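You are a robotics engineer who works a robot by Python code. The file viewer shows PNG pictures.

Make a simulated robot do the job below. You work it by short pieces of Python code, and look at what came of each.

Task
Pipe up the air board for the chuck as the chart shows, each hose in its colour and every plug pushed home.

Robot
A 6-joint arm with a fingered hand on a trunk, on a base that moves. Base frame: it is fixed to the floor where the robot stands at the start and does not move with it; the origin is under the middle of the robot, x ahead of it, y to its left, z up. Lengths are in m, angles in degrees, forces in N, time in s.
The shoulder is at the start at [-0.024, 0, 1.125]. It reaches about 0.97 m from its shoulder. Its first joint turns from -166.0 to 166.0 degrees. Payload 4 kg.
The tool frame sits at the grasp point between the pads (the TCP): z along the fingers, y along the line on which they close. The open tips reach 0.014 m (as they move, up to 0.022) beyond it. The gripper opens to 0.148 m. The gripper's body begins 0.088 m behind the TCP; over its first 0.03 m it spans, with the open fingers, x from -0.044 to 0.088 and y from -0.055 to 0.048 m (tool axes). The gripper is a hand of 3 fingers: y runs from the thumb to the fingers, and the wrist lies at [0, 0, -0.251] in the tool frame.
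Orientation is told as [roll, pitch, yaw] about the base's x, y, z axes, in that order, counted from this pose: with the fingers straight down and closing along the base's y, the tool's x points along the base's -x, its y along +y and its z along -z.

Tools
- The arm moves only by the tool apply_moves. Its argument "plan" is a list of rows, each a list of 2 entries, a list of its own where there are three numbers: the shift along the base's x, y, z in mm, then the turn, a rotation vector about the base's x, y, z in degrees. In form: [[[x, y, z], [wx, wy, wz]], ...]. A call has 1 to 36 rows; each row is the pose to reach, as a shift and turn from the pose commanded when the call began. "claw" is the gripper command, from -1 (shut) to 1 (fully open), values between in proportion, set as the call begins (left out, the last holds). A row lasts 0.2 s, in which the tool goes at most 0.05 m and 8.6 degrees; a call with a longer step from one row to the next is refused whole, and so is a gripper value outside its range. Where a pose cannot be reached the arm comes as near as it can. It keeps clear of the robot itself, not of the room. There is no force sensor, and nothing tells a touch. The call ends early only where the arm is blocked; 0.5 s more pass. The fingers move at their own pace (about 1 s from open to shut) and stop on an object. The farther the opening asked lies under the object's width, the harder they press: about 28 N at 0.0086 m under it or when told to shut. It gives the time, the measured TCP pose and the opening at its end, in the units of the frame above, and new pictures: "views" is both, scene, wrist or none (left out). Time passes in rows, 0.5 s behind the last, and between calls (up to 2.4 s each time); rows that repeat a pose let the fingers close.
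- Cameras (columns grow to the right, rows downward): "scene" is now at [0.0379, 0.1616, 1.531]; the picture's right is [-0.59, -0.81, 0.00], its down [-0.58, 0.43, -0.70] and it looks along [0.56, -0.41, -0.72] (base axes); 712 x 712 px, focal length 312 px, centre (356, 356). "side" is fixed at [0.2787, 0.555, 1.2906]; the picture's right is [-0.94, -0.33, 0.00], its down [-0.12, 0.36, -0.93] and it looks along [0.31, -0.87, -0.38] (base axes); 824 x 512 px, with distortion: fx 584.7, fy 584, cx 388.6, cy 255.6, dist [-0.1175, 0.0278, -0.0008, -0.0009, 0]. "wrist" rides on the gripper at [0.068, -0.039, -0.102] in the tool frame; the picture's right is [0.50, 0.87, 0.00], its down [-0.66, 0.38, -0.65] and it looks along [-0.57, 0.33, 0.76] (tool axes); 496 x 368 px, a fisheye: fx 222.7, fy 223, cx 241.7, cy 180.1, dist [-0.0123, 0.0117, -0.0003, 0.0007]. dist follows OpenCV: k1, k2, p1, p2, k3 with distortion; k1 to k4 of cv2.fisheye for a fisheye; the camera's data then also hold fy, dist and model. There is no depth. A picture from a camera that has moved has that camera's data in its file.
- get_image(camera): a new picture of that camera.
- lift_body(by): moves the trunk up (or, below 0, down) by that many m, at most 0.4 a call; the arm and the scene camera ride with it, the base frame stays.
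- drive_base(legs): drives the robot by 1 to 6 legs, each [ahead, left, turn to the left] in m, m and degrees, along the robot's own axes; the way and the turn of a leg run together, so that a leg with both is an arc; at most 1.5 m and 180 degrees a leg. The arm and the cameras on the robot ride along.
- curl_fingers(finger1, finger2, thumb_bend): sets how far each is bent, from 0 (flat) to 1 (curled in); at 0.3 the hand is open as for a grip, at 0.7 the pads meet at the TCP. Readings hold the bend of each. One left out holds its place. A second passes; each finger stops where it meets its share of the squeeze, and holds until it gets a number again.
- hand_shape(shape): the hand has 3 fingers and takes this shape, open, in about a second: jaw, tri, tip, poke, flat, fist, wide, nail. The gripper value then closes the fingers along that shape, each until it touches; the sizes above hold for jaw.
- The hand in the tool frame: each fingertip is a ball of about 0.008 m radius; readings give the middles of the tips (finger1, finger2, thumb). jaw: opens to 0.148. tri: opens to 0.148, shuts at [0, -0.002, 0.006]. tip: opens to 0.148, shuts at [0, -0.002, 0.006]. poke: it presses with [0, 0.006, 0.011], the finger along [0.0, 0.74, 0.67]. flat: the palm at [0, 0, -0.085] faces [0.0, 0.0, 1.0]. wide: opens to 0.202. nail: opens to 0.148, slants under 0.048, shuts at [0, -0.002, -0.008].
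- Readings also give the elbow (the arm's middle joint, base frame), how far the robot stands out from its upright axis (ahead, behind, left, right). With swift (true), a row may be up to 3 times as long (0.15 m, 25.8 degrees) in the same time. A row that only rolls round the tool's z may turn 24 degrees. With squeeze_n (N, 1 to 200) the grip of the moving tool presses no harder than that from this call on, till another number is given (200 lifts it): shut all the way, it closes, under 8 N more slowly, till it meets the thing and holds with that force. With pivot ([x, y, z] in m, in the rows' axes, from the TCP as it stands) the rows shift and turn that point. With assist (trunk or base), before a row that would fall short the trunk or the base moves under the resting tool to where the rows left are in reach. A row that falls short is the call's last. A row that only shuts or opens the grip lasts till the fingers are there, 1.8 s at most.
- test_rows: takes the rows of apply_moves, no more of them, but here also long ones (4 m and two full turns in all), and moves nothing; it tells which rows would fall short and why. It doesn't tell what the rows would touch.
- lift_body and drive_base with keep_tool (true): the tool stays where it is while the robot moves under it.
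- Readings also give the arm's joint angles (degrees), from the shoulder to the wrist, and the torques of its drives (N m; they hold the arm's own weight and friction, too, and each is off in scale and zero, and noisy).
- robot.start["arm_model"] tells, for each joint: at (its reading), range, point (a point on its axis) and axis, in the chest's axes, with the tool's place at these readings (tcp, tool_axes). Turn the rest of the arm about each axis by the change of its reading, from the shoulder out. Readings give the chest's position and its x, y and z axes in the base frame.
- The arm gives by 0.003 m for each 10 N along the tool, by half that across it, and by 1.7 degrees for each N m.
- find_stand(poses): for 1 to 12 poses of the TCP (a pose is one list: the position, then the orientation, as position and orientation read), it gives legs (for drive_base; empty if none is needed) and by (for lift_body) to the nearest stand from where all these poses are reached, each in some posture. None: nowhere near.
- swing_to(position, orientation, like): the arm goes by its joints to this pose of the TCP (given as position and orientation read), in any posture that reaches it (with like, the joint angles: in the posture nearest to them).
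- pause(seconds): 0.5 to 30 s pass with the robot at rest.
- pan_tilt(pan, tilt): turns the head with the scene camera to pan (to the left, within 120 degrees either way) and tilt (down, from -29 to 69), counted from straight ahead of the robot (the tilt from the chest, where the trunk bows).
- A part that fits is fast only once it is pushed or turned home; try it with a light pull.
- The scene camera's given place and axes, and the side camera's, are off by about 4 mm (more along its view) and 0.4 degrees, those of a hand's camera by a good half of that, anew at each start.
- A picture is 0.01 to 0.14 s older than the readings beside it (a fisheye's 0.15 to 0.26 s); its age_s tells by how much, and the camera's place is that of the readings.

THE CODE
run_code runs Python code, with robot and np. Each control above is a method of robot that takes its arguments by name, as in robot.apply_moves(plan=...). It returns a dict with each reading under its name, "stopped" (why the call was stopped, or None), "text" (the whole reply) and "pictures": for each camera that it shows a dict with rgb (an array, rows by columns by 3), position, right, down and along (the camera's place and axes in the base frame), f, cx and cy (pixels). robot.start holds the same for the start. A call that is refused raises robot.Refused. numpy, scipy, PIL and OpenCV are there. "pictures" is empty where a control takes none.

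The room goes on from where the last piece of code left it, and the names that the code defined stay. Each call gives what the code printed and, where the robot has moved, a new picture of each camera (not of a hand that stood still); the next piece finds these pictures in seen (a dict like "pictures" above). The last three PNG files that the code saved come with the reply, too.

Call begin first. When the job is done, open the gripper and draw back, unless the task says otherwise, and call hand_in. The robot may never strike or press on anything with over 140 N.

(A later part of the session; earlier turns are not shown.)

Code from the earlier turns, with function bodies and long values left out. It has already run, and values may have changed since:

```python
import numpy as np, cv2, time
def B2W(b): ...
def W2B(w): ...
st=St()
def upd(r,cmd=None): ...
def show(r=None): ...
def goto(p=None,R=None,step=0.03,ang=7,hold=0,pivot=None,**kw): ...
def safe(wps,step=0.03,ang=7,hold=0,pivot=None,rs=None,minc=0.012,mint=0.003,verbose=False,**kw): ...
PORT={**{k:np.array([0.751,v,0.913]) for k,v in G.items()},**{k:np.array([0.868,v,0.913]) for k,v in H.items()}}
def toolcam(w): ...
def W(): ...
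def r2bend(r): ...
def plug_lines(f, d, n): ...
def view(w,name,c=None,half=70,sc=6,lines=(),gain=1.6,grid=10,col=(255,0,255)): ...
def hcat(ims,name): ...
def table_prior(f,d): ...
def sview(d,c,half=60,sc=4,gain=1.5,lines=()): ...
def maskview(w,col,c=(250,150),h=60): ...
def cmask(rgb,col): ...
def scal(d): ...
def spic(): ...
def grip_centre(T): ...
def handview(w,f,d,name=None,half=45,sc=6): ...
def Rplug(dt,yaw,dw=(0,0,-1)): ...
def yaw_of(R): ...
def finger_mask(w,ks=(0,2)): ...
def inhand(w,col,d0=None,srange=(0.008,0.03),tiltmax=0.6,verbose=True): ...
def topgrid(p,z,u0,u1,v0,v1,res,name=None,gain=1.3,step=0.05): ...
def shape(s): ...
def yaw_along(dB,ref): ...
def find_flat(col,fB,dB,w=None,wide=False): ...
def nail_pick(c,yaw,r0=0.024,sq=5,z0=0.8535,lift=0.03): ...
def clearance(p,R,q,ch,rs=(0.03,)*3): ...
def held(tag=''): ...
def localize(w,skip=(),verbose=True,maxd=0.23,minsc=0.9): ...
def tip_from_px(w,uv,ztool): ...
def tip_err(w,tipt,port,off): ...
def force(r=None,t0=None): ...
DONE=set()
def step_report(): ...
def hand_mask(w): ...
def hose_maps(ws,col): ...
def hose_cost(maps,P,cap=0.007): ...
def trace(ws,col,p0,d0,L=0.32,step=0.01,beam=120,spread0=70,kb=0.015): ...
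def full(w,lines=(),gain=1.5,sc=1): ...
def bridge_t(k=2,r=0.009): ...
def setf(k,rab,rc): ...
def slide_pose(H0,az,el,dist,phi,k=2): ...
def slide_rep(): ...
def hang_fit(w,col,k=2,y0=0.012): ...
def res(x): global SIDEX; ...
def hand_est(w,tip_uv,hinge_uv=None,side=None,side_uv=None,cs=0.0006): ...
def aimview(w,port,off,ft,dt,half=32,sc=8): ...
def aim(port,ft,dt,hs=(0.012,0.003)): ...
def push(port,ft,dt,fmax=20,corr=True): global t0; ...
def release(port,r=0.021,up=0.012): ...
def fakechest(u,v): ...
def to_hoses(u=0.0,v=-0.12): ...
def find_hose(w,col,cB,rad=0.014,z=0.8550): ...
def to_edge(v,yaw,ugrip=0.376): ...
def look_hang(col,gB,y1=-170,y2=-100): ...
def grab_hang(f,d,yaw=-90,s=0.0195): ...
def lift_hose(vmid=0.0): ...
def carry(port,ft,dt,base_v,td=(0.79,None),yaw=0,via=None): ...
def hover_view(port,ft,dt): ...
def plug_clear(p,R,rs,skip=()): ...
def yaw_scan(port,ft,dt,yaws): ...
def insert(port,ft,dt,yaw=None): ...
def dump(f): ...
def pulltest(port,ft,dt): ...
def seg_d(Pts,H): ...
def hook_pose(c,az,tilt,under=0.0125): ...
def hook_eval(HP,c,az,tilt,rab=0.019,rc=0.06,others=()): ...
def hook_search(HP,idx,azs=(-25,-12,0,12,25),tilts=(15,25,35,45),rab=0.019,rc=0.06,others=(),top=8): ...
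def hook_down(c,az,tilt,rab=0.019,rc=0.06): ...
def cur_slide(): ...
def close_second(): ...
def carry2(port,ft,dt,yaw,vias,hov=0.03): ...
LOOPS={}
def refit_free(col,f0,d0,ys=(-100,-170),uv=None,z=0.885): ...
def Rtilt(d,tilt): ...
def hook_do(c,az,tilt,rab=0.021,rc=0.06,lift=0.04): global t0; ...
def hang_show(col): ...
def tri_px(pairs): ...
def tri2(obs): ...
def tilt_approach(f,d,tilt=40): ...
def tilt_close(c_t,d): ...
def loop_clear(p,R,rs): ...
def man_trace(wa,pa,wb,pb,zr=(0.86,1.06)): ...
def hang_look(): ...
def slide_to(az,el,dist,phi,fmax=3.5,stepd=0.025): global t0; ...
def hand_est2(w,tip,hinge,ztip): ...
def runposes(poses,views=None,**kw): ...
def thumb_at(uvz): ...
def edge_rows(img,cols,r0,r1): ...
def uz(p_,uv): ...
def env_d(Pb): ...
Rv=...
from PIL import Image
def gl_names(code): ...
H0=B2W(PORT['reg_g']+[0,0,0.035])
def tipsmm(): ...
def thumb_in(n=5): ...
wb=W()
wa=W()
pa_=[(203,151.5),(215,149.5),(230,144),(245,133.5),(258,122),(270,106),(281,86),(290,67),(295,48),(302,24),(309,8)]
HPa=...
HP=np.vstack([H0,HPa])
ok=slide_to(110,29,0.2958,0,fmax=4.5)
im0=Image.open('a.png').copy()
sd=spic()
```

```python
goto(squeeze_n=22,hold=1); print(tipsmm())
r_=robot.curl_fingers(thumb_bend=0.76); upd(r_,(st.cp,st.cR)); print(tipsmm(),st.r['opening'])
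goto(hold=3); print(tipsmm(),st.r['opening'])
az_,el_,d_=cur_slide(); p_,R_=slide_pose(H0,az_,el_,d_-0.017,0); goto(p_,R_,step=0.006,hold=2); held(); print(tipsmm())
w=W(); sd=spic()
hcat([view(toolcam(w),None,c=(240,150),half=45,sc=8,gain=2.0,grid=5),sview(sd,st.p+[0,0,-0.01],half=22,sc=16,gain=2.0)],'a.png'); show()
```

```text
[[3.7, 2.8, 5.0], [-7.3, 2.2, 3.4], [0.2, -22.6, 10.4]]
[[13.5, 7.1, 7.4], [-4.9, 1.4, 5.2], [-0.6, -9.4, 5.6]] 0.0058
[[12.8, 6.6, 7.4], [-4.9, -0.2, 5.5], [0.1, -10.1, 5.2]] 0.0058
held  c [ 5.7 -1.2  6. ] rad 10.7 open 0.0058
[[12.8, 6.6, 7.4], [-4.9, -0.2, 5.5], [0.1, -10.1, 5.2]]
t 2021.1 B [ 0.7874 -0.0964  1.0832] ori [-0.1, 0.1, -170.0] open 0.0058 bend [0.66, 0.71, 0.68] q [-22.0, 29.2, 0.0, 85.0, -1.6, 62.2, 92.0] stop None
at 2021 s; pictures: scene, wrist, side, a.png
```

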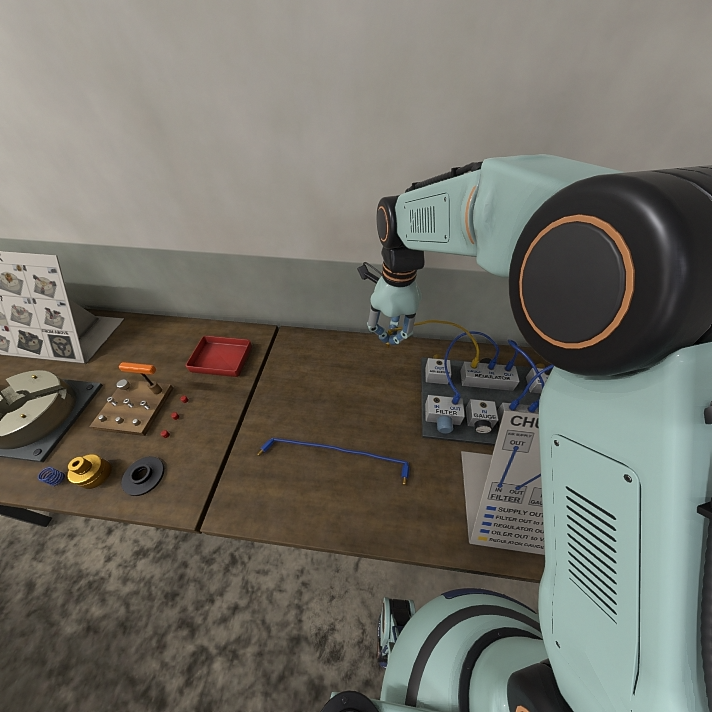

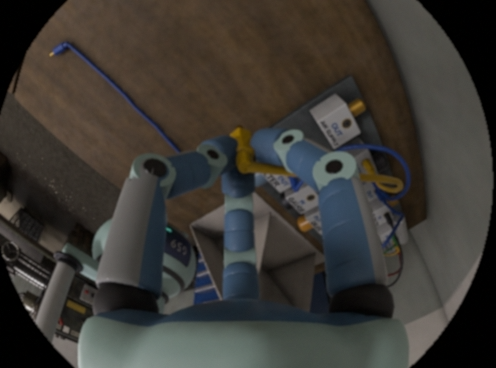

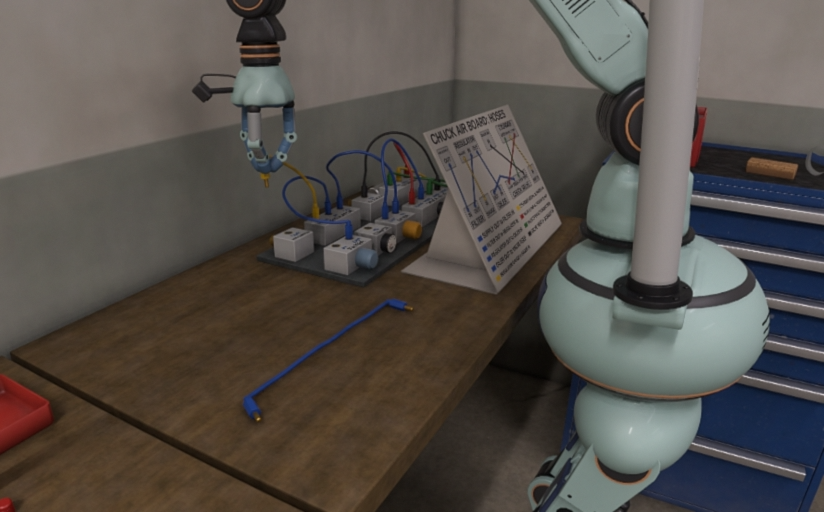

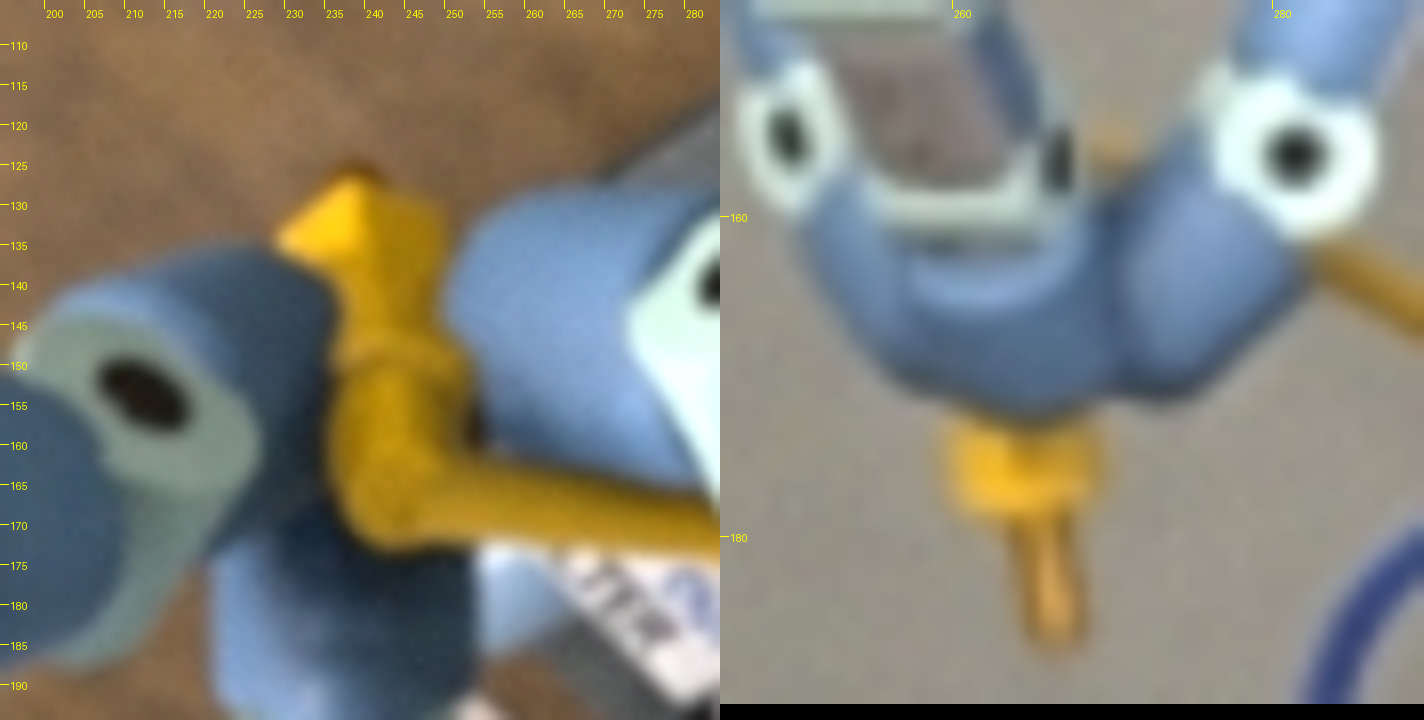

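```python
r_=robot.curl_fingers(finger2=0.69); upd(r_,(st.cp,st.cR)); print(tipsmm(),st.r['opening'])
r_=robot.curl_fingers(finger1=0.712); upd(r_,(st.cp,st.cR)); print(tipsmm(),st.r['opening'])
goto(hold=2); held(); print(tipsmm())
w=W(); sd=spic()
hcat([view(toolcam(w),None,c=(240,150),half=45,sc=8,gain=2.0,grid=5),sview(sd,st.p+[0,0,-0.01],half=22,sc=16,gain=2.0)],'a.png'); show()
```

```text
[[12.8, 6.6, 7.4], [-9.6, 1.5, 6.7], [-0.8, -9.0, 3.9]] 0.0057
[[10.9, 10.6, 9.3], [-10.0, 3.4, 7.2], [0.0, -7.1, 3.8]] 0.0067
held  c [1.4 4.3 6.8] rad 11.5 open 0.0067
[[10.9, 10.6, 9.3], [-10.0, 3.4, 7.2], [0.0, -7.1, 3.8]]
t 2023.9 B [ 0.7874 -0.0964  1.0832] ori [-0.1, 0.1, -170.0] open 0.0067 bend [0.65, 0.69, 0.69] q [-22.0, 29.2, 0.0, 85.0, -1.6, 62.2, 92.0] stop None
at 2024 s; pictures: scene, wrist, side, a.png
```

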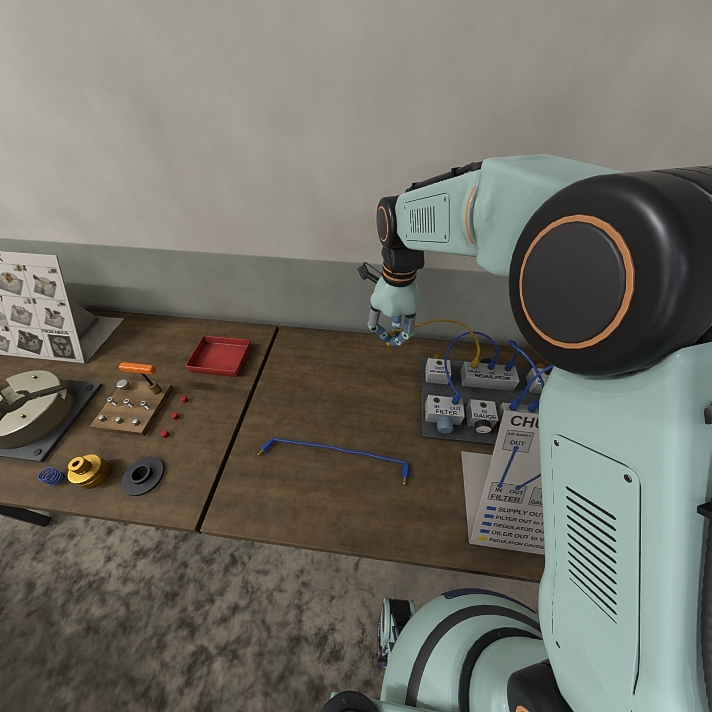

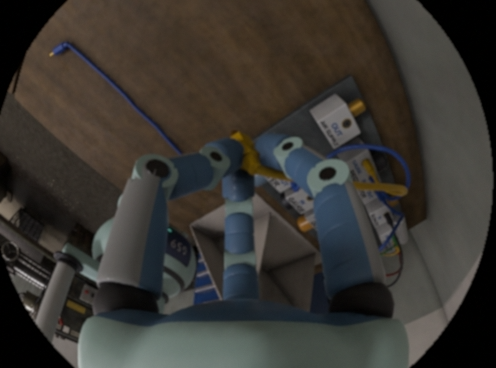

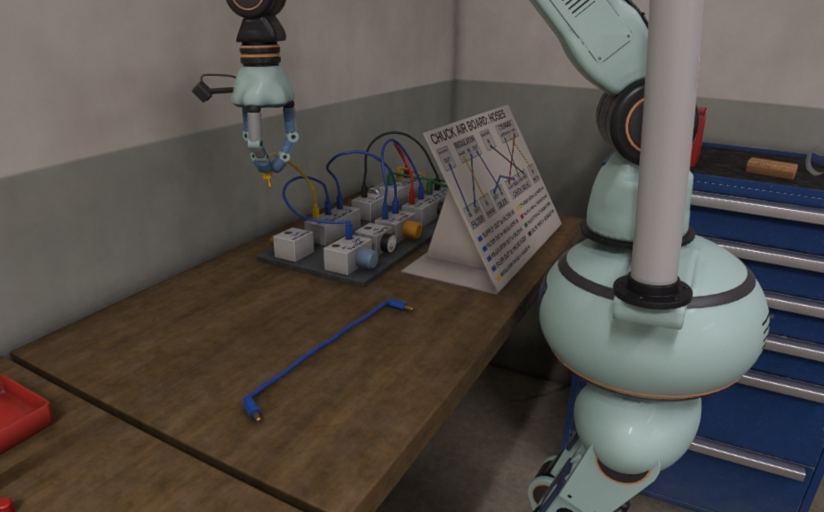

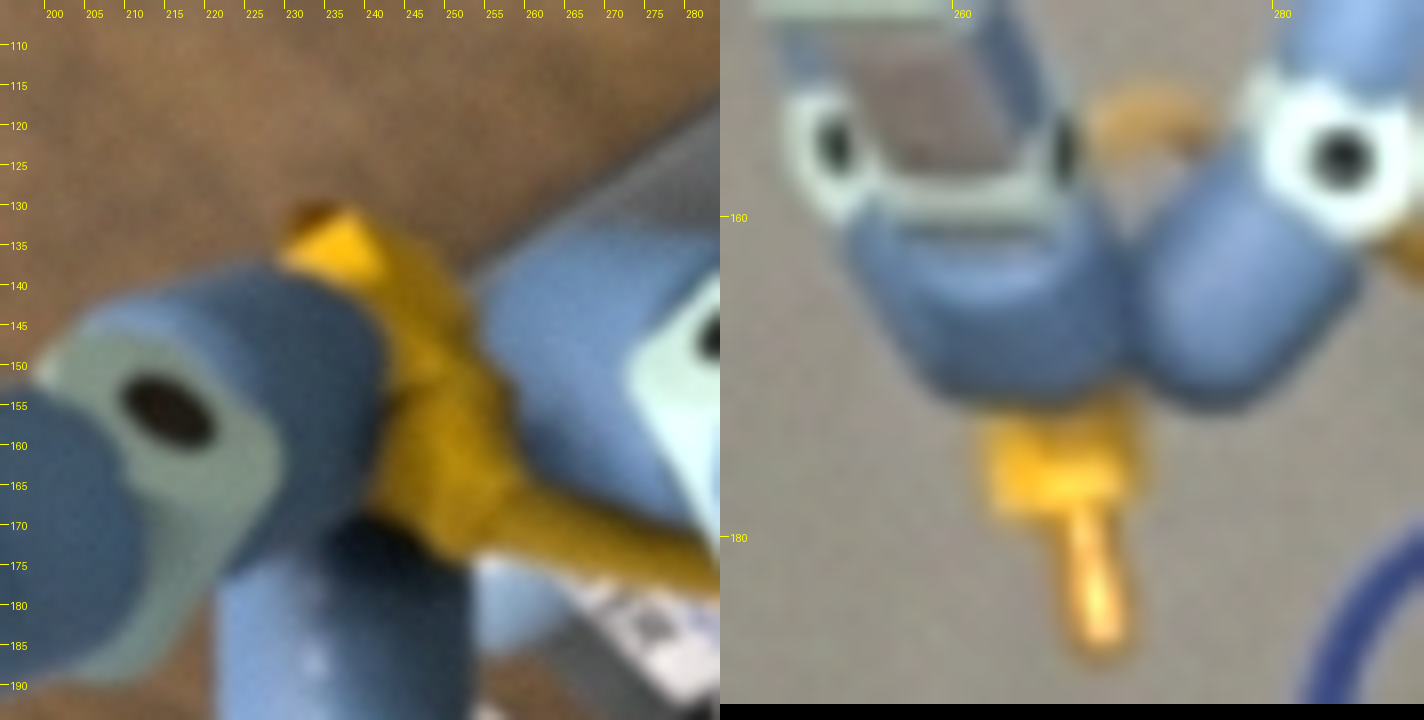

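```python
goto(claw=-1,squeeze_n=22,hold=4); held(); print(tipsmm())
goto(hold=5); held(); print(tipsmm())
w=W(); sd=spic()
hcat([view(toolcam(w),None,c=(240,150),half=45,sc=8,gain=2.0,grid=5),sview(sd,st.p+[0,0,-0.01],half=22,sc=16,gain=2.0)],'a.png'); show()
```

```text
held  c [1.1 2.1 6.2] rad 10.4 open 0.0023
[[6.4, 10.8, 7.9], [-9.0, -0.1, 5.7], [-0.1, -8.1, 5.1]]
held  c [1.1 2.1 6.2] rad 10.4 open 0.0023
[[6.4, 10.8, 7.9], [-9.0, -0.1, 5.7], [-0.1, -8.1, 5.1]]
t 2026.9 B [ 0.7874 -0.0964  1.0832] ori [-0.1, 0.1, -170.0] open 0.0023 bend [0.68, 0.7, 0.69] q [-22.0, 29.2, 0.0, 85.0, -1.6, 62.2, 92.0] stop None
at 2027 s; pictures: scene, wrist, side, a.png
```

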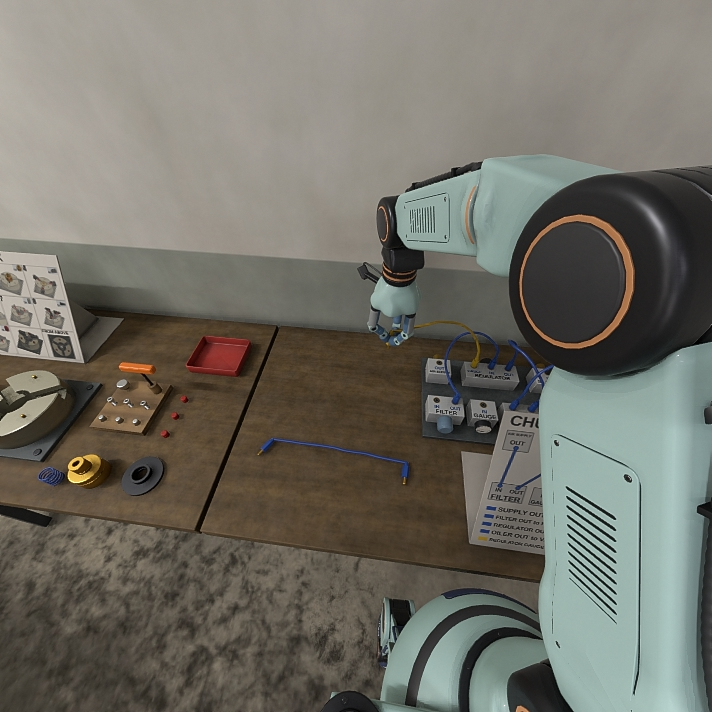

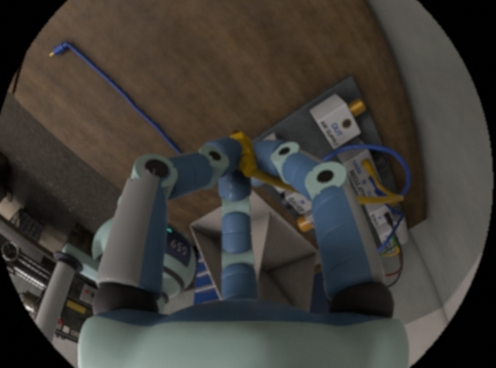

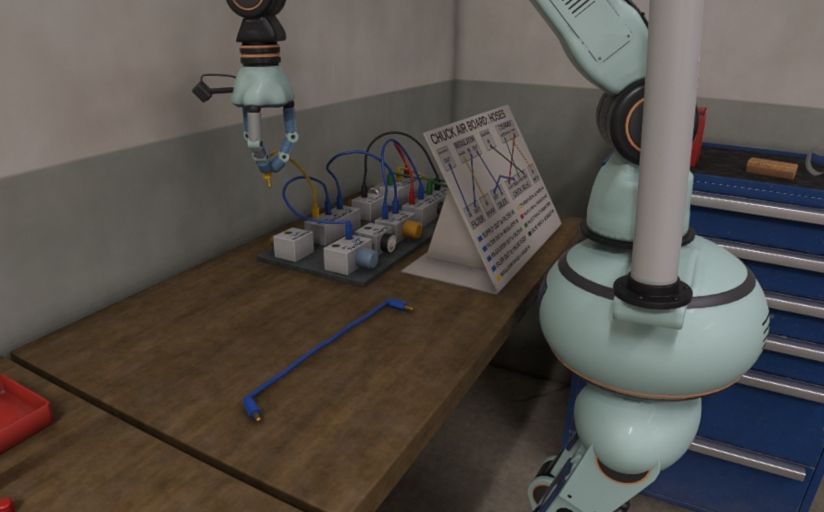

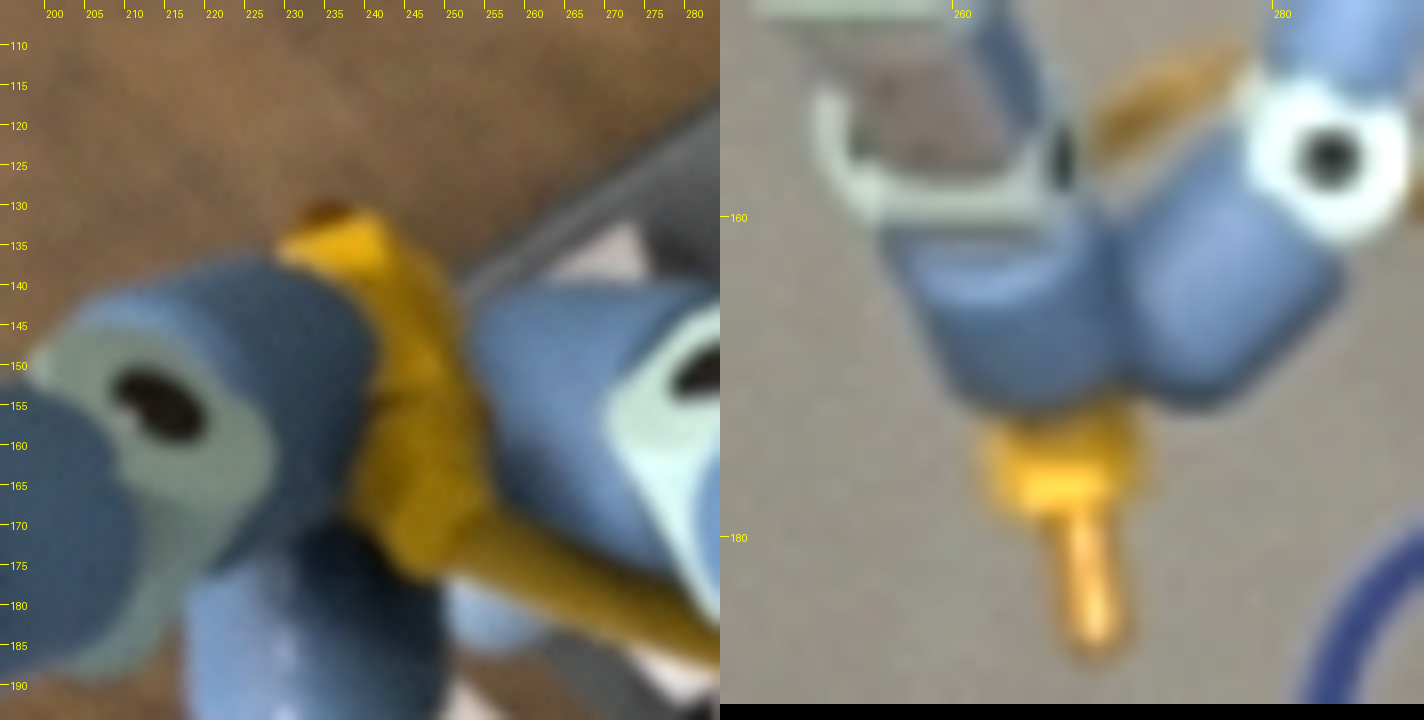

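```python
X_,e_=tri2([(w,(235.0,133.0)),(sd,(269.0,186.8))]); zt=(w['tR'].T@(X_-w['tp'])); print(e_, zt*1000)
ft,dt=hand_est2(w,(235.0,133.0),(248.8,171.0),zt[2])
yaw_scan('gauge',ft,dt,[-110,-100,-90,-80])
carry2('gauge',ft,dt,-90,[(0.825,-0.19,1.15,-155),(0.85,-0.27,1.19,-135),(0.85,-0.325,1.195,-105),(0.79,-0.335,1.14,-90),(0.757,-0.336,1.06,-90)],hov=0.02)
w=hover_view('gauge',ft,dt)
sd=spic()
hcat([Image.open('a.png').copy(),sview(sd,st.p,half=26,sc=14,gain=2.0)],'a.png'); show(); print(tipsmm())
```

```text
[[-0.0, -0.2], [0.1, -0.0]] [-1.3786 -4.9451 37.5605]
tip [-1.5 -4.9 37.6] d [-0.157 -0.105  0.982]
plug clearance by yaw -110:15/7 -100:17/10 -90:21/16 -80:26/24
max dist 0.2792750948490669
held  c [0.7 2.3 5.7] rad 10.6 open 0.0022
loc ['gauge'] [[0.1, 0.1]] -> [0.09 0.14]
t 2036.1 B [ 0.7543 -0.3418  0.9639] ori [6.3, 9.1, -99.3] open 0.0022 bend [0.68, 0.7, 0.69] q [10.1, 28.3, 0.0, 110.9, 19.6, 34.0, -26.9] stop None
[[5.7, 11.4, 7.0], [-9.4, -0.4, 5.1], [-0.1, -8.1, 5.1]]
at 2036 s; pictures: scene, wrist, side, a.png
```

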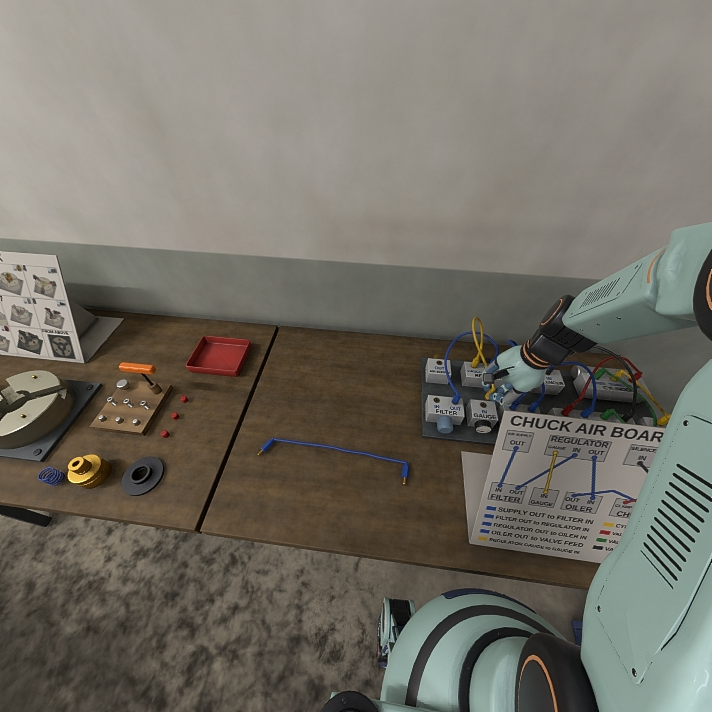

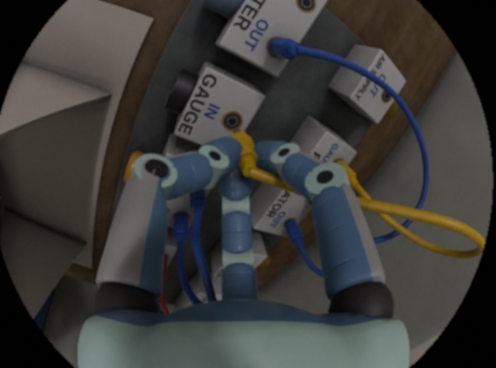

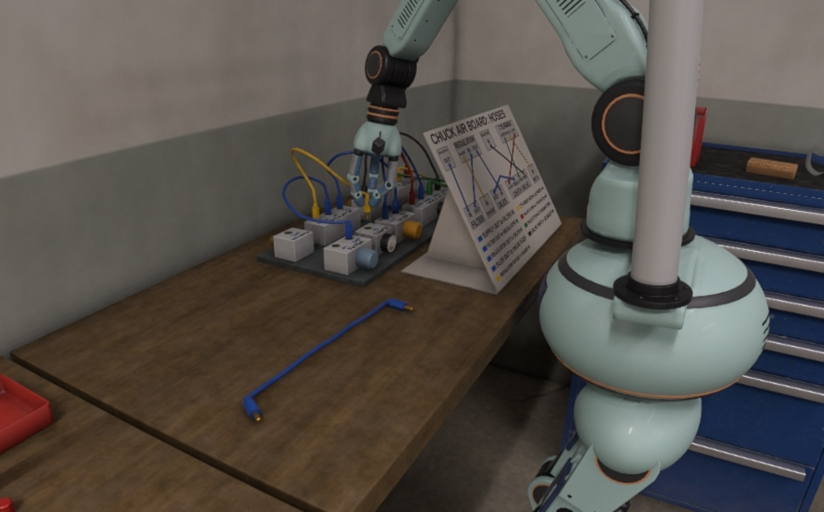

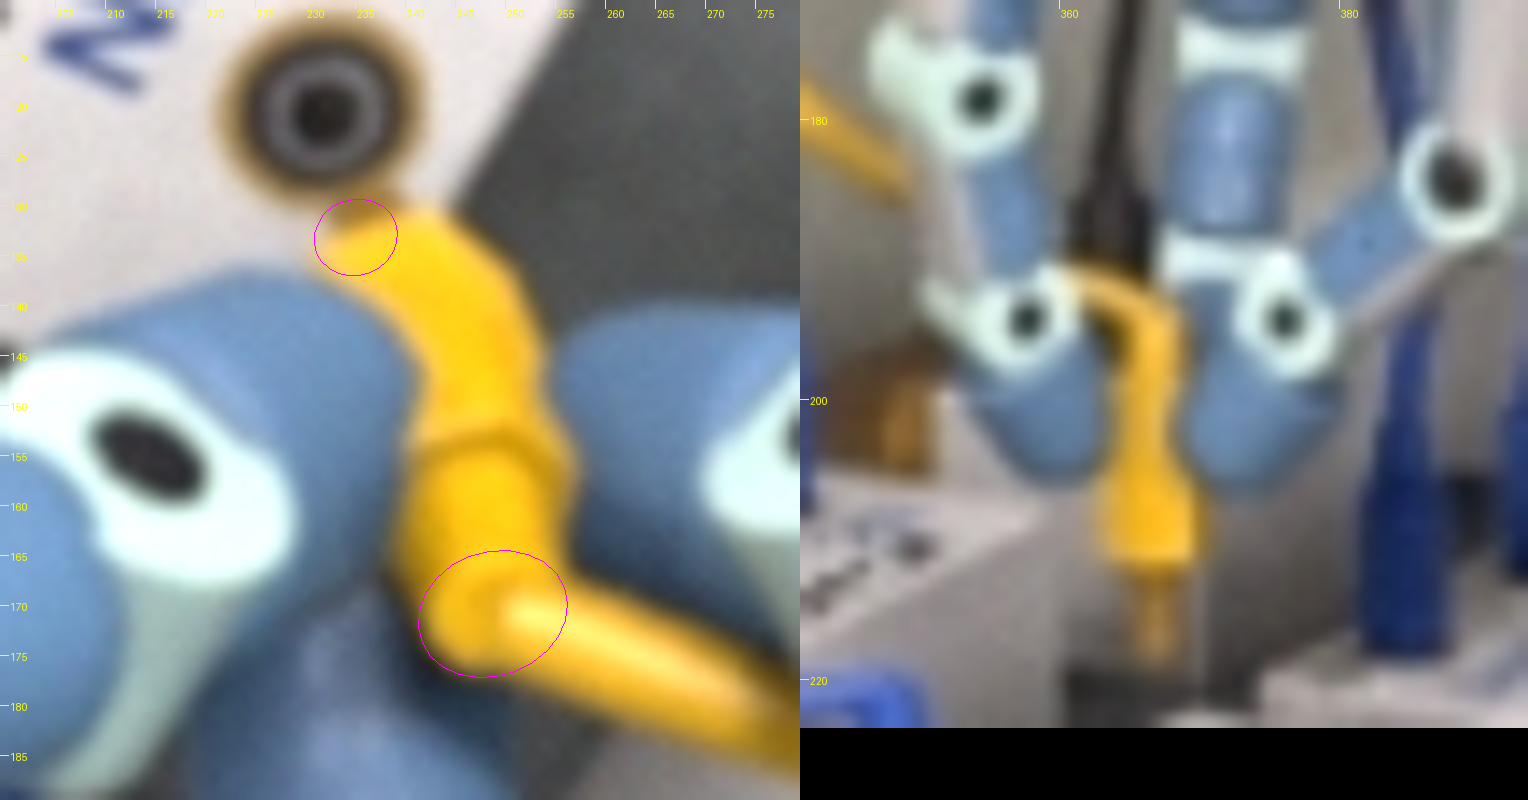

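```python
X_,e_=tri2([(w,(236.3,131.7)),(sd,(367.0,218.0))]); zt=(w['tR'].T@(X_-w['tp'])); print(e_, zt*1000)
ft,dt=hand_est2(w,(236.3,131.7),(248.5,170.5),0.0378)
DONE.add('supply')
try:
    ok=insert('gauge',ft,dt); print(ok)
finally:
    DONE.discard('supply')
show()
```

```text
[[0.2, 0.0], [0.1, 0.0]] [-0.7082 -4.1388 38.8306]
tip [-0.3 -4.5 37.8] d [-0.135 -0.092  0.987]
loc ['gauge'] [[-0.1, 0.2]] -> [-0.1   0.21]
err [ 1.  -0.5 20.4]
loc ['gauge'] [[-1.3, 0.3]] -> [-1.33  0.34]
err [ 0.6  0.4 11.4]
no ports seen
err [ 0.1 -1.6  4. ]
push depth:F 1.2:1(0,-0) 2.1:1(1,-0) 2.2:2(1,-1) 6.0:3(-0,-2) 7.3:2(-0,-0) 7.4:8(-1,-2) 8.5:8(-1,-0) 7.9:13(-1,-1) 14.6:2(2,-3) 17.2:1(1,-2) 17.1:5(1,-2) 19.3:8(-1,-2)
held  c [2.7 1.1 3.9] rad 11.5 open 0.0
False
t 2046.1 B [ 0.7526 -0.3414  0.9246] ori [6.1, 9.2, -99.4] open 0.0 bend [0.74, 0.71, 0.68] q [10.1, 32.8, 0.0, 111.7, 22.5, 29.2, -30.2] stop None
at 2046 s; pictures: scene, wrist, side, a.png
```

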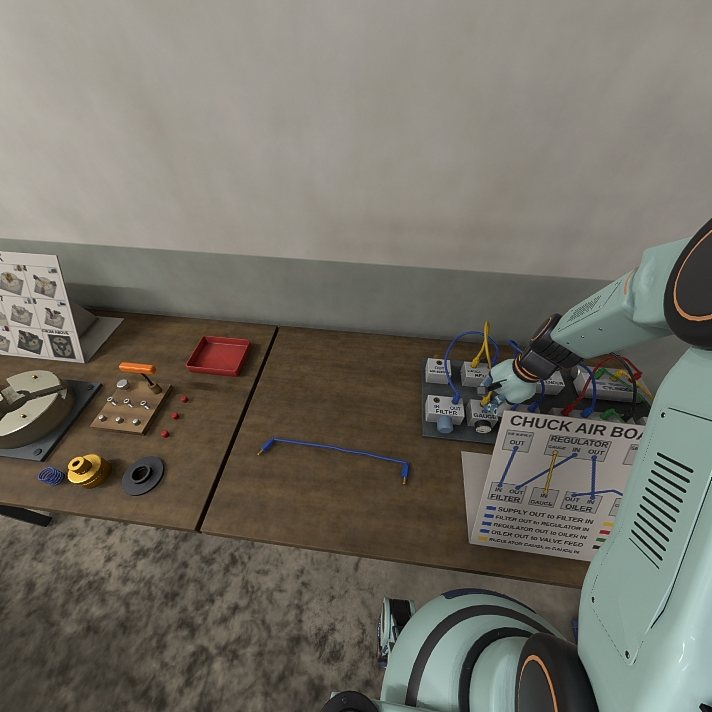

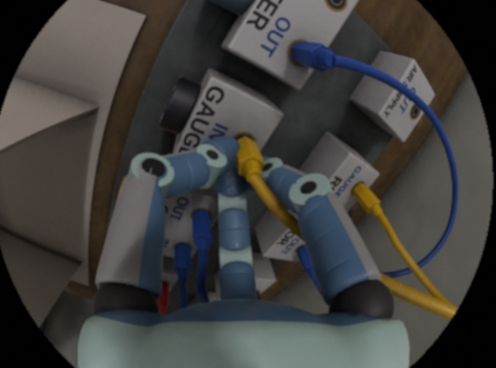

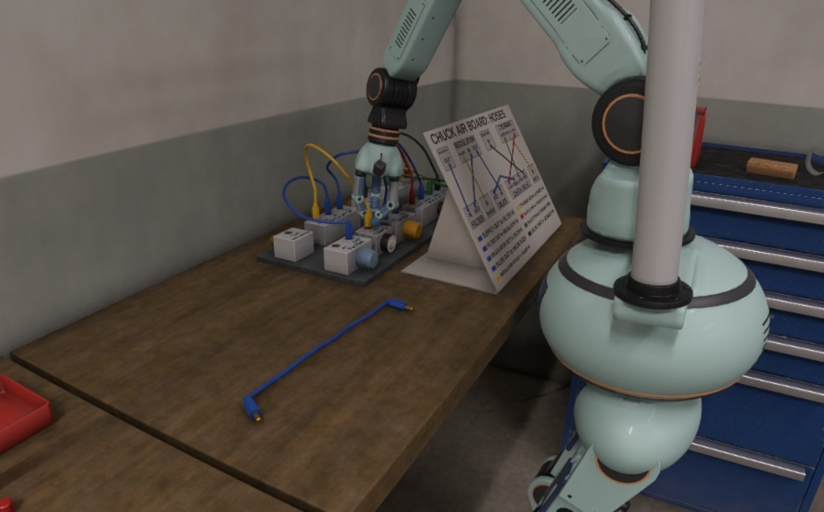

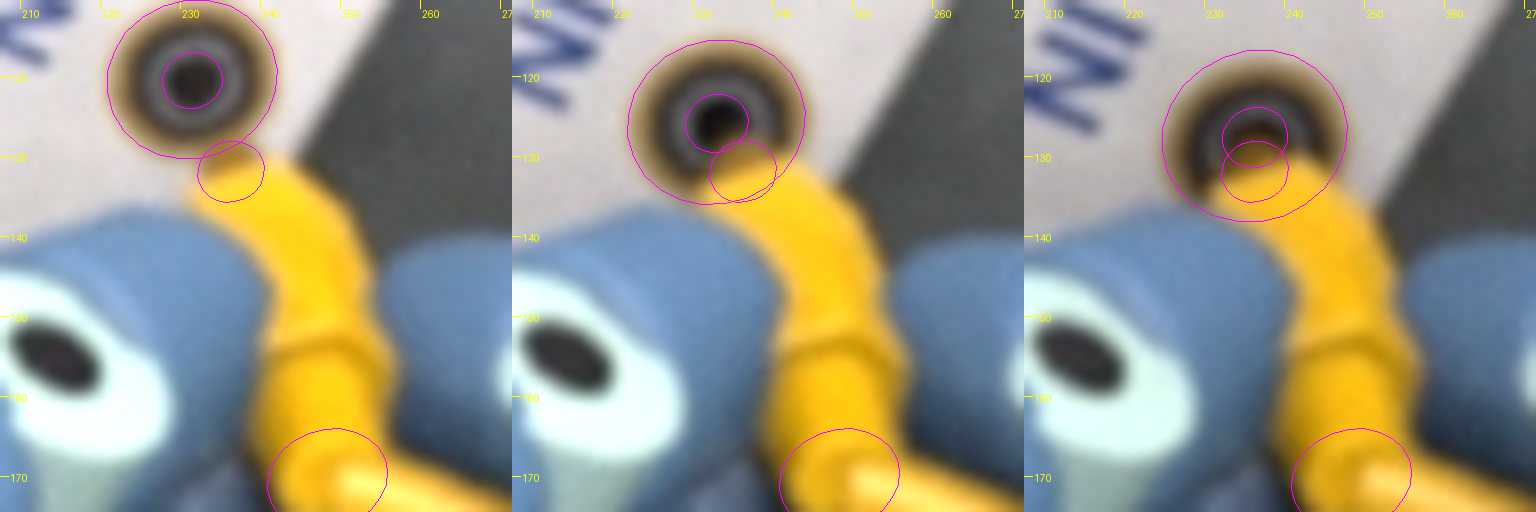

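```python
w=W(); sd=spic(); print(tipsmm())
Pg=B2W(PORT['gauge'])
L_=plug_lines(Pg,np.array([0,0,-1.0]),B2W([1,0,0]))
hcat([view(w,None,c=(245,160),half=45,sc=8,gain=2.0,grid=5,lines=L_),sview(sd,Pg+[0,0,0.02],half=24,sc=15,gain=2.0,lines=L_)],'a.png')
```

```text
[[-7.1, 6.7, 2.6], [-7.9, -4.3, 4.1], [0.2, -9.8, 4.9]]
at 2046 s; pictures: scene, wrist, side, a.png
```

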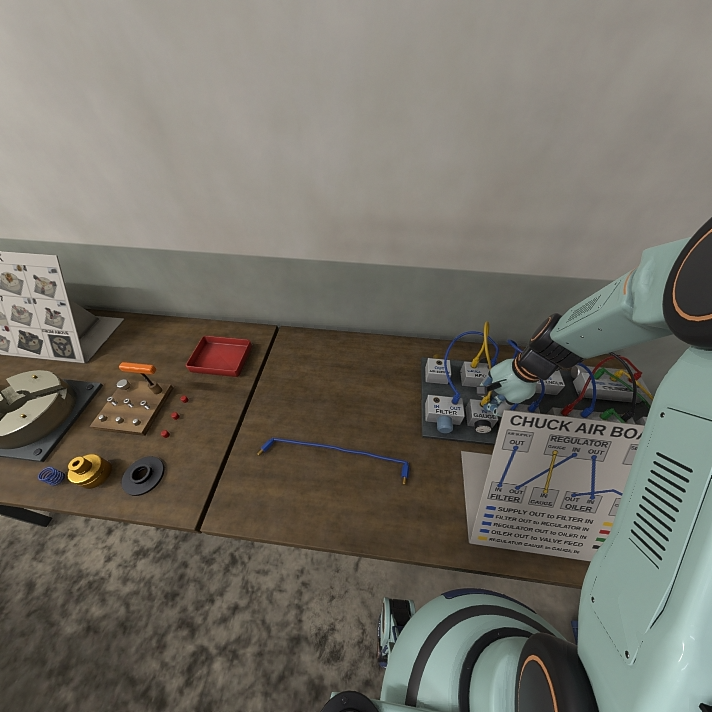

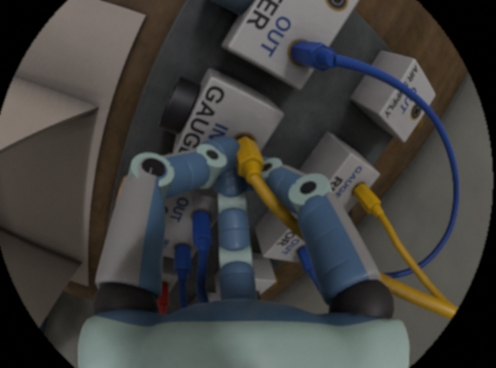

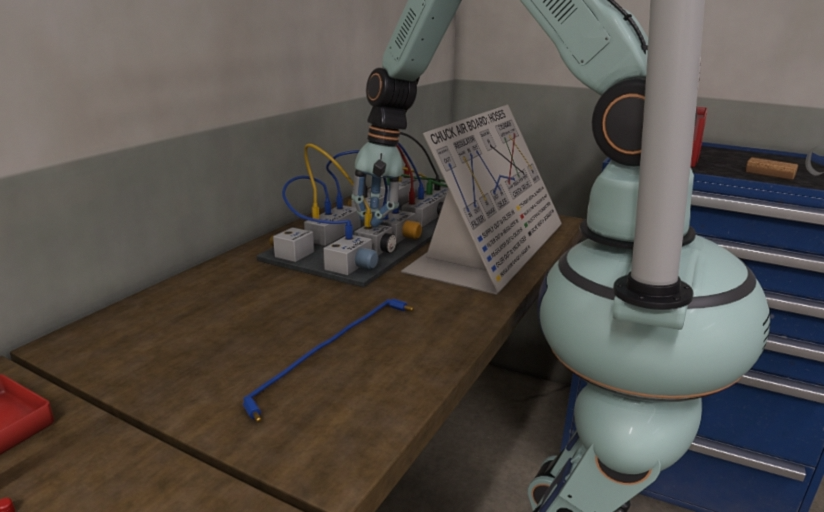

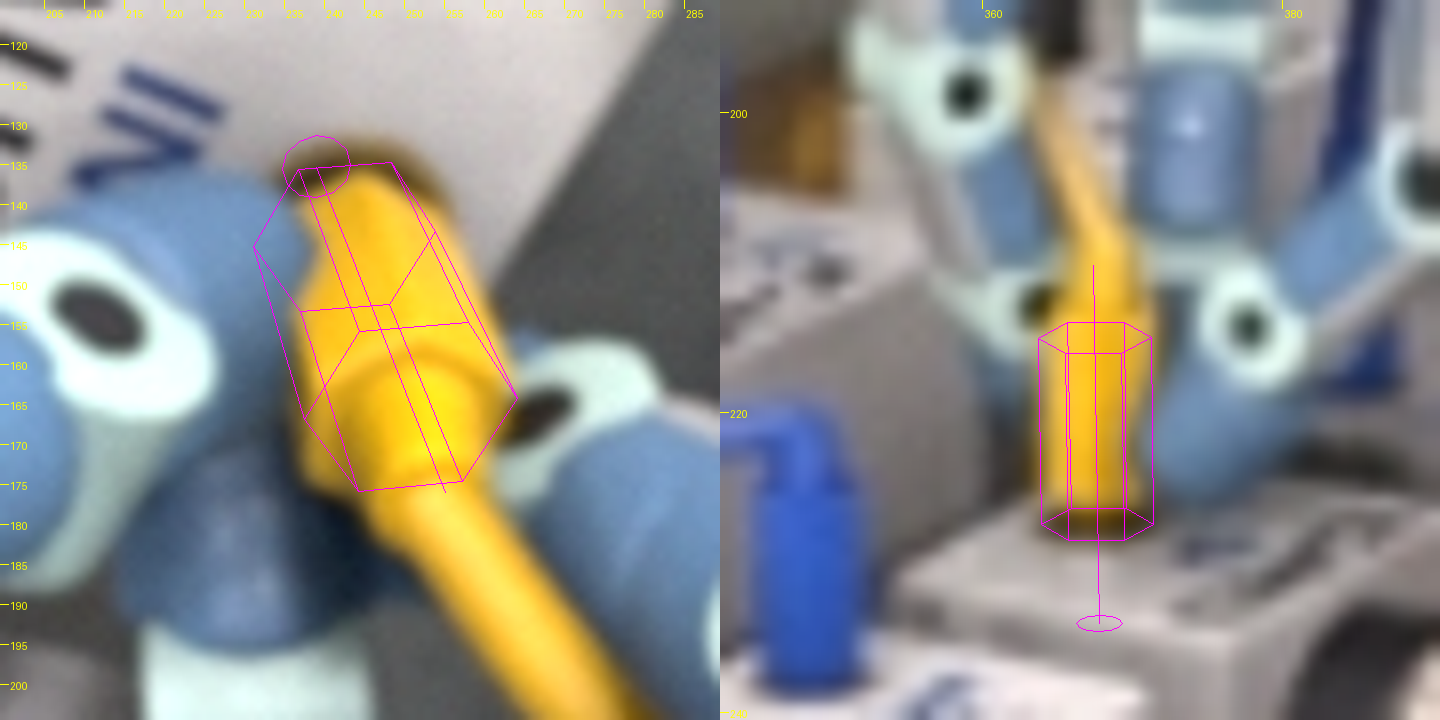

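```python
r_=robot.curl_fingers(thumb_bend=float(r2bend(0.034))); upd(r_,(st.cp,st.cR)); print(tipsmm())
goto(st.cp+st.cR@np.array([-0.002,0.010,0])+[0,0,0.003],step=0.004,hold=1); print(tipsmm())
r_=robot.curl_fingers(finger1=float(r2bend(0.024)),finger2=float(r2bend(0.024))); upd(r_,(st.cp,st.cR)); print(tipsmm())
goto(hold=2); print(tipsmm())
w=W(); sd=spic()
hcat([view(w,None,c=(240,160),half=55,sc=6,gain=2.0,grid=5,lines=L_),sview(sd,Pg+[0,0,0.02],half=24,sc=15,gain=2.0,lines=L_)],'a.png')
```

```text
[[-20.9, -4.2, -9.5], [19.9, -18.8, -19.2], [-0.4, -37.7, 3.9]]
[[-21.9, -7.4, -10.7], [21.4, -19.9, -20.5], [-0.6, -25.5, 1.0]]
[[-2.6, 0.5, -3.4], [19.5, -16.8, -16.8], [-0.6, -25.5, 1.0]]
[[19.9, 8.0, 5.9], [17.8, -16.8, -13.9], [-0.6, -25.5, 1.0]]
at 2052 s; pictures: scene, wrist, side, a.png
```

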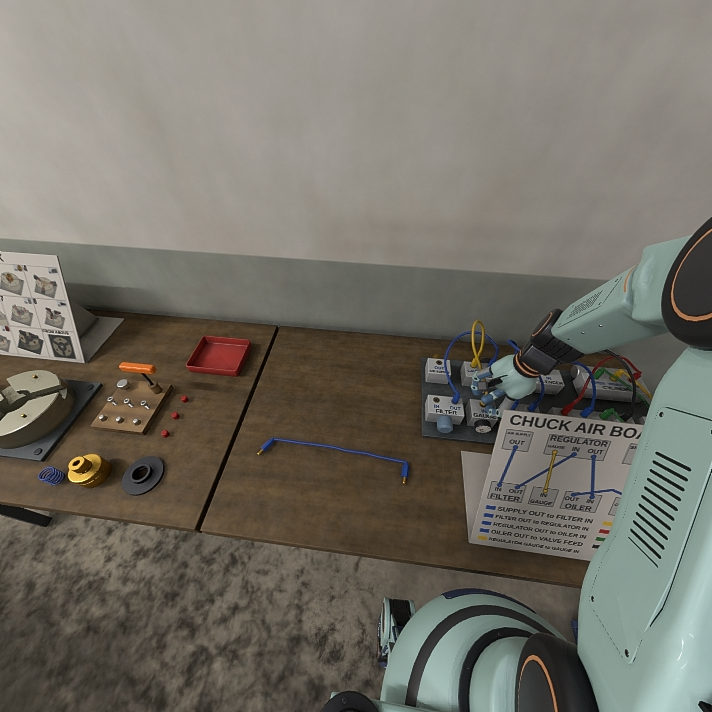

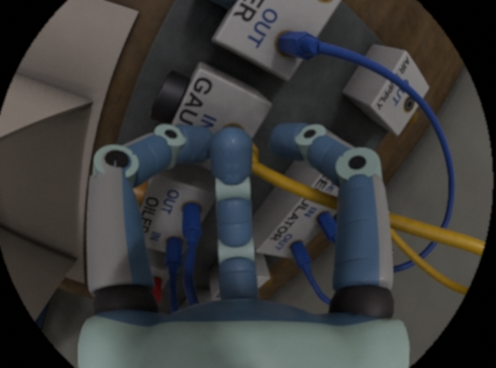

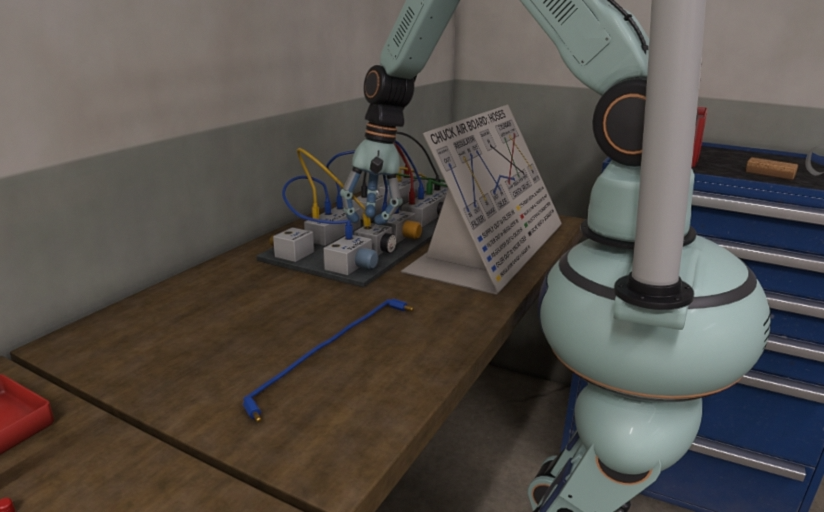

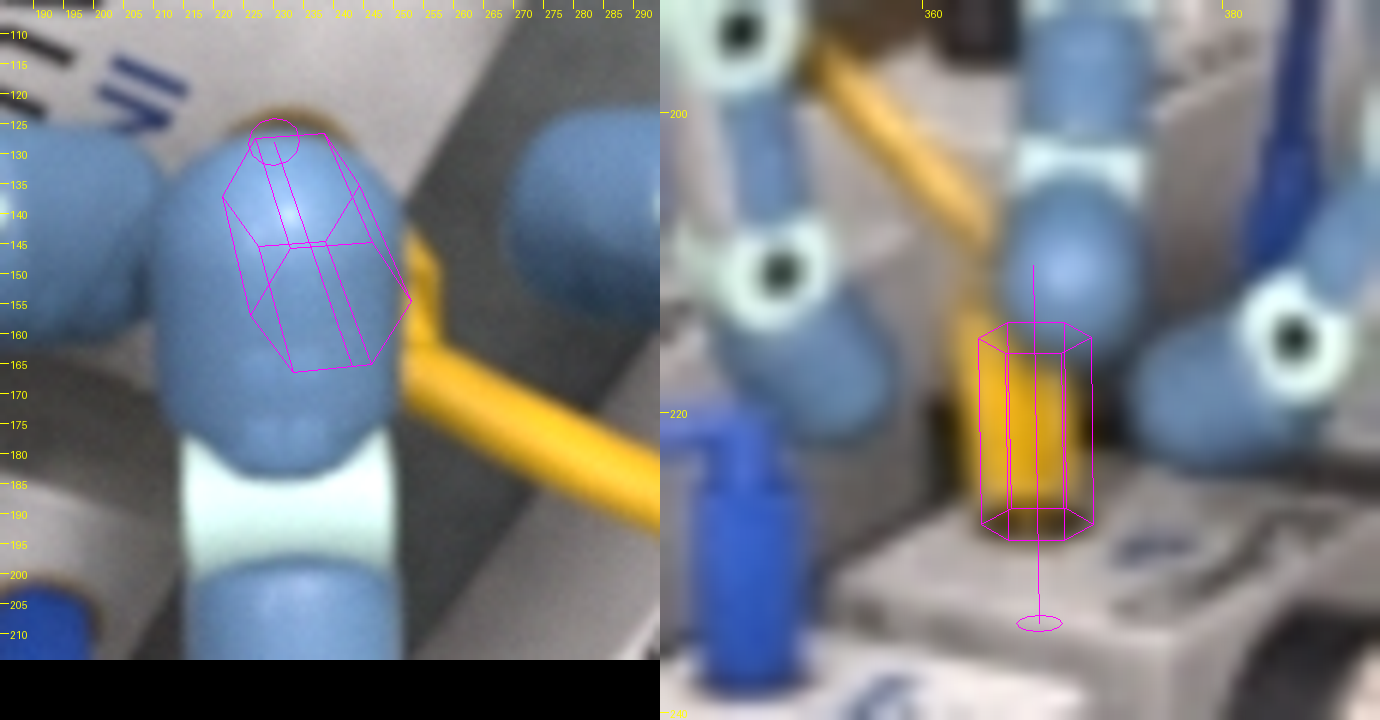

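```python
w=W(); sd=spic(); print(tipsmm(), w['tips']*1000); show()
print('plug axis in tool',[((w['tR'].T@(Pg+[0,0,z_]-w['tp']))*1000).round(1) for z_ in (0.004,0.03,0.04)])
hcat([view(w,None,c=(240,160),half=55,sc=6,gain=2.0,grid=5,lines=L_),sview(sd,Pg+[0,0,0.02],half=24,sc=15,gain=2.0,lines=L_)],'a.png')
```

```text
[[21.4, 12.7, 6.1], [16.4, -15.0, -14.5], [-0.6, -25.5, 1.0]] [[ 21.4  12.7   6.1]
 [ 16.4 -15.  -14.5]
 [ -0.6 -25.5   1. ]]
t 2052.3 B [ 0.7589 -0.342   0.929 ] ori [6.2, 9.4, -99.2] open 0.0293 bend [0.61, 0.86, 0.58] q [10.1, 33.2, 0.0, 109.9, 22.1, 30.6, -29.8] stop None
plug axis in tool [array([ 3.5, -8. , 18.8]), array([ 7.7, -5.2, -6.7]), array([  9.3,  -4.1, -16.5])]
at 2052 s; pictures: scene, wrist, side, a.png
```

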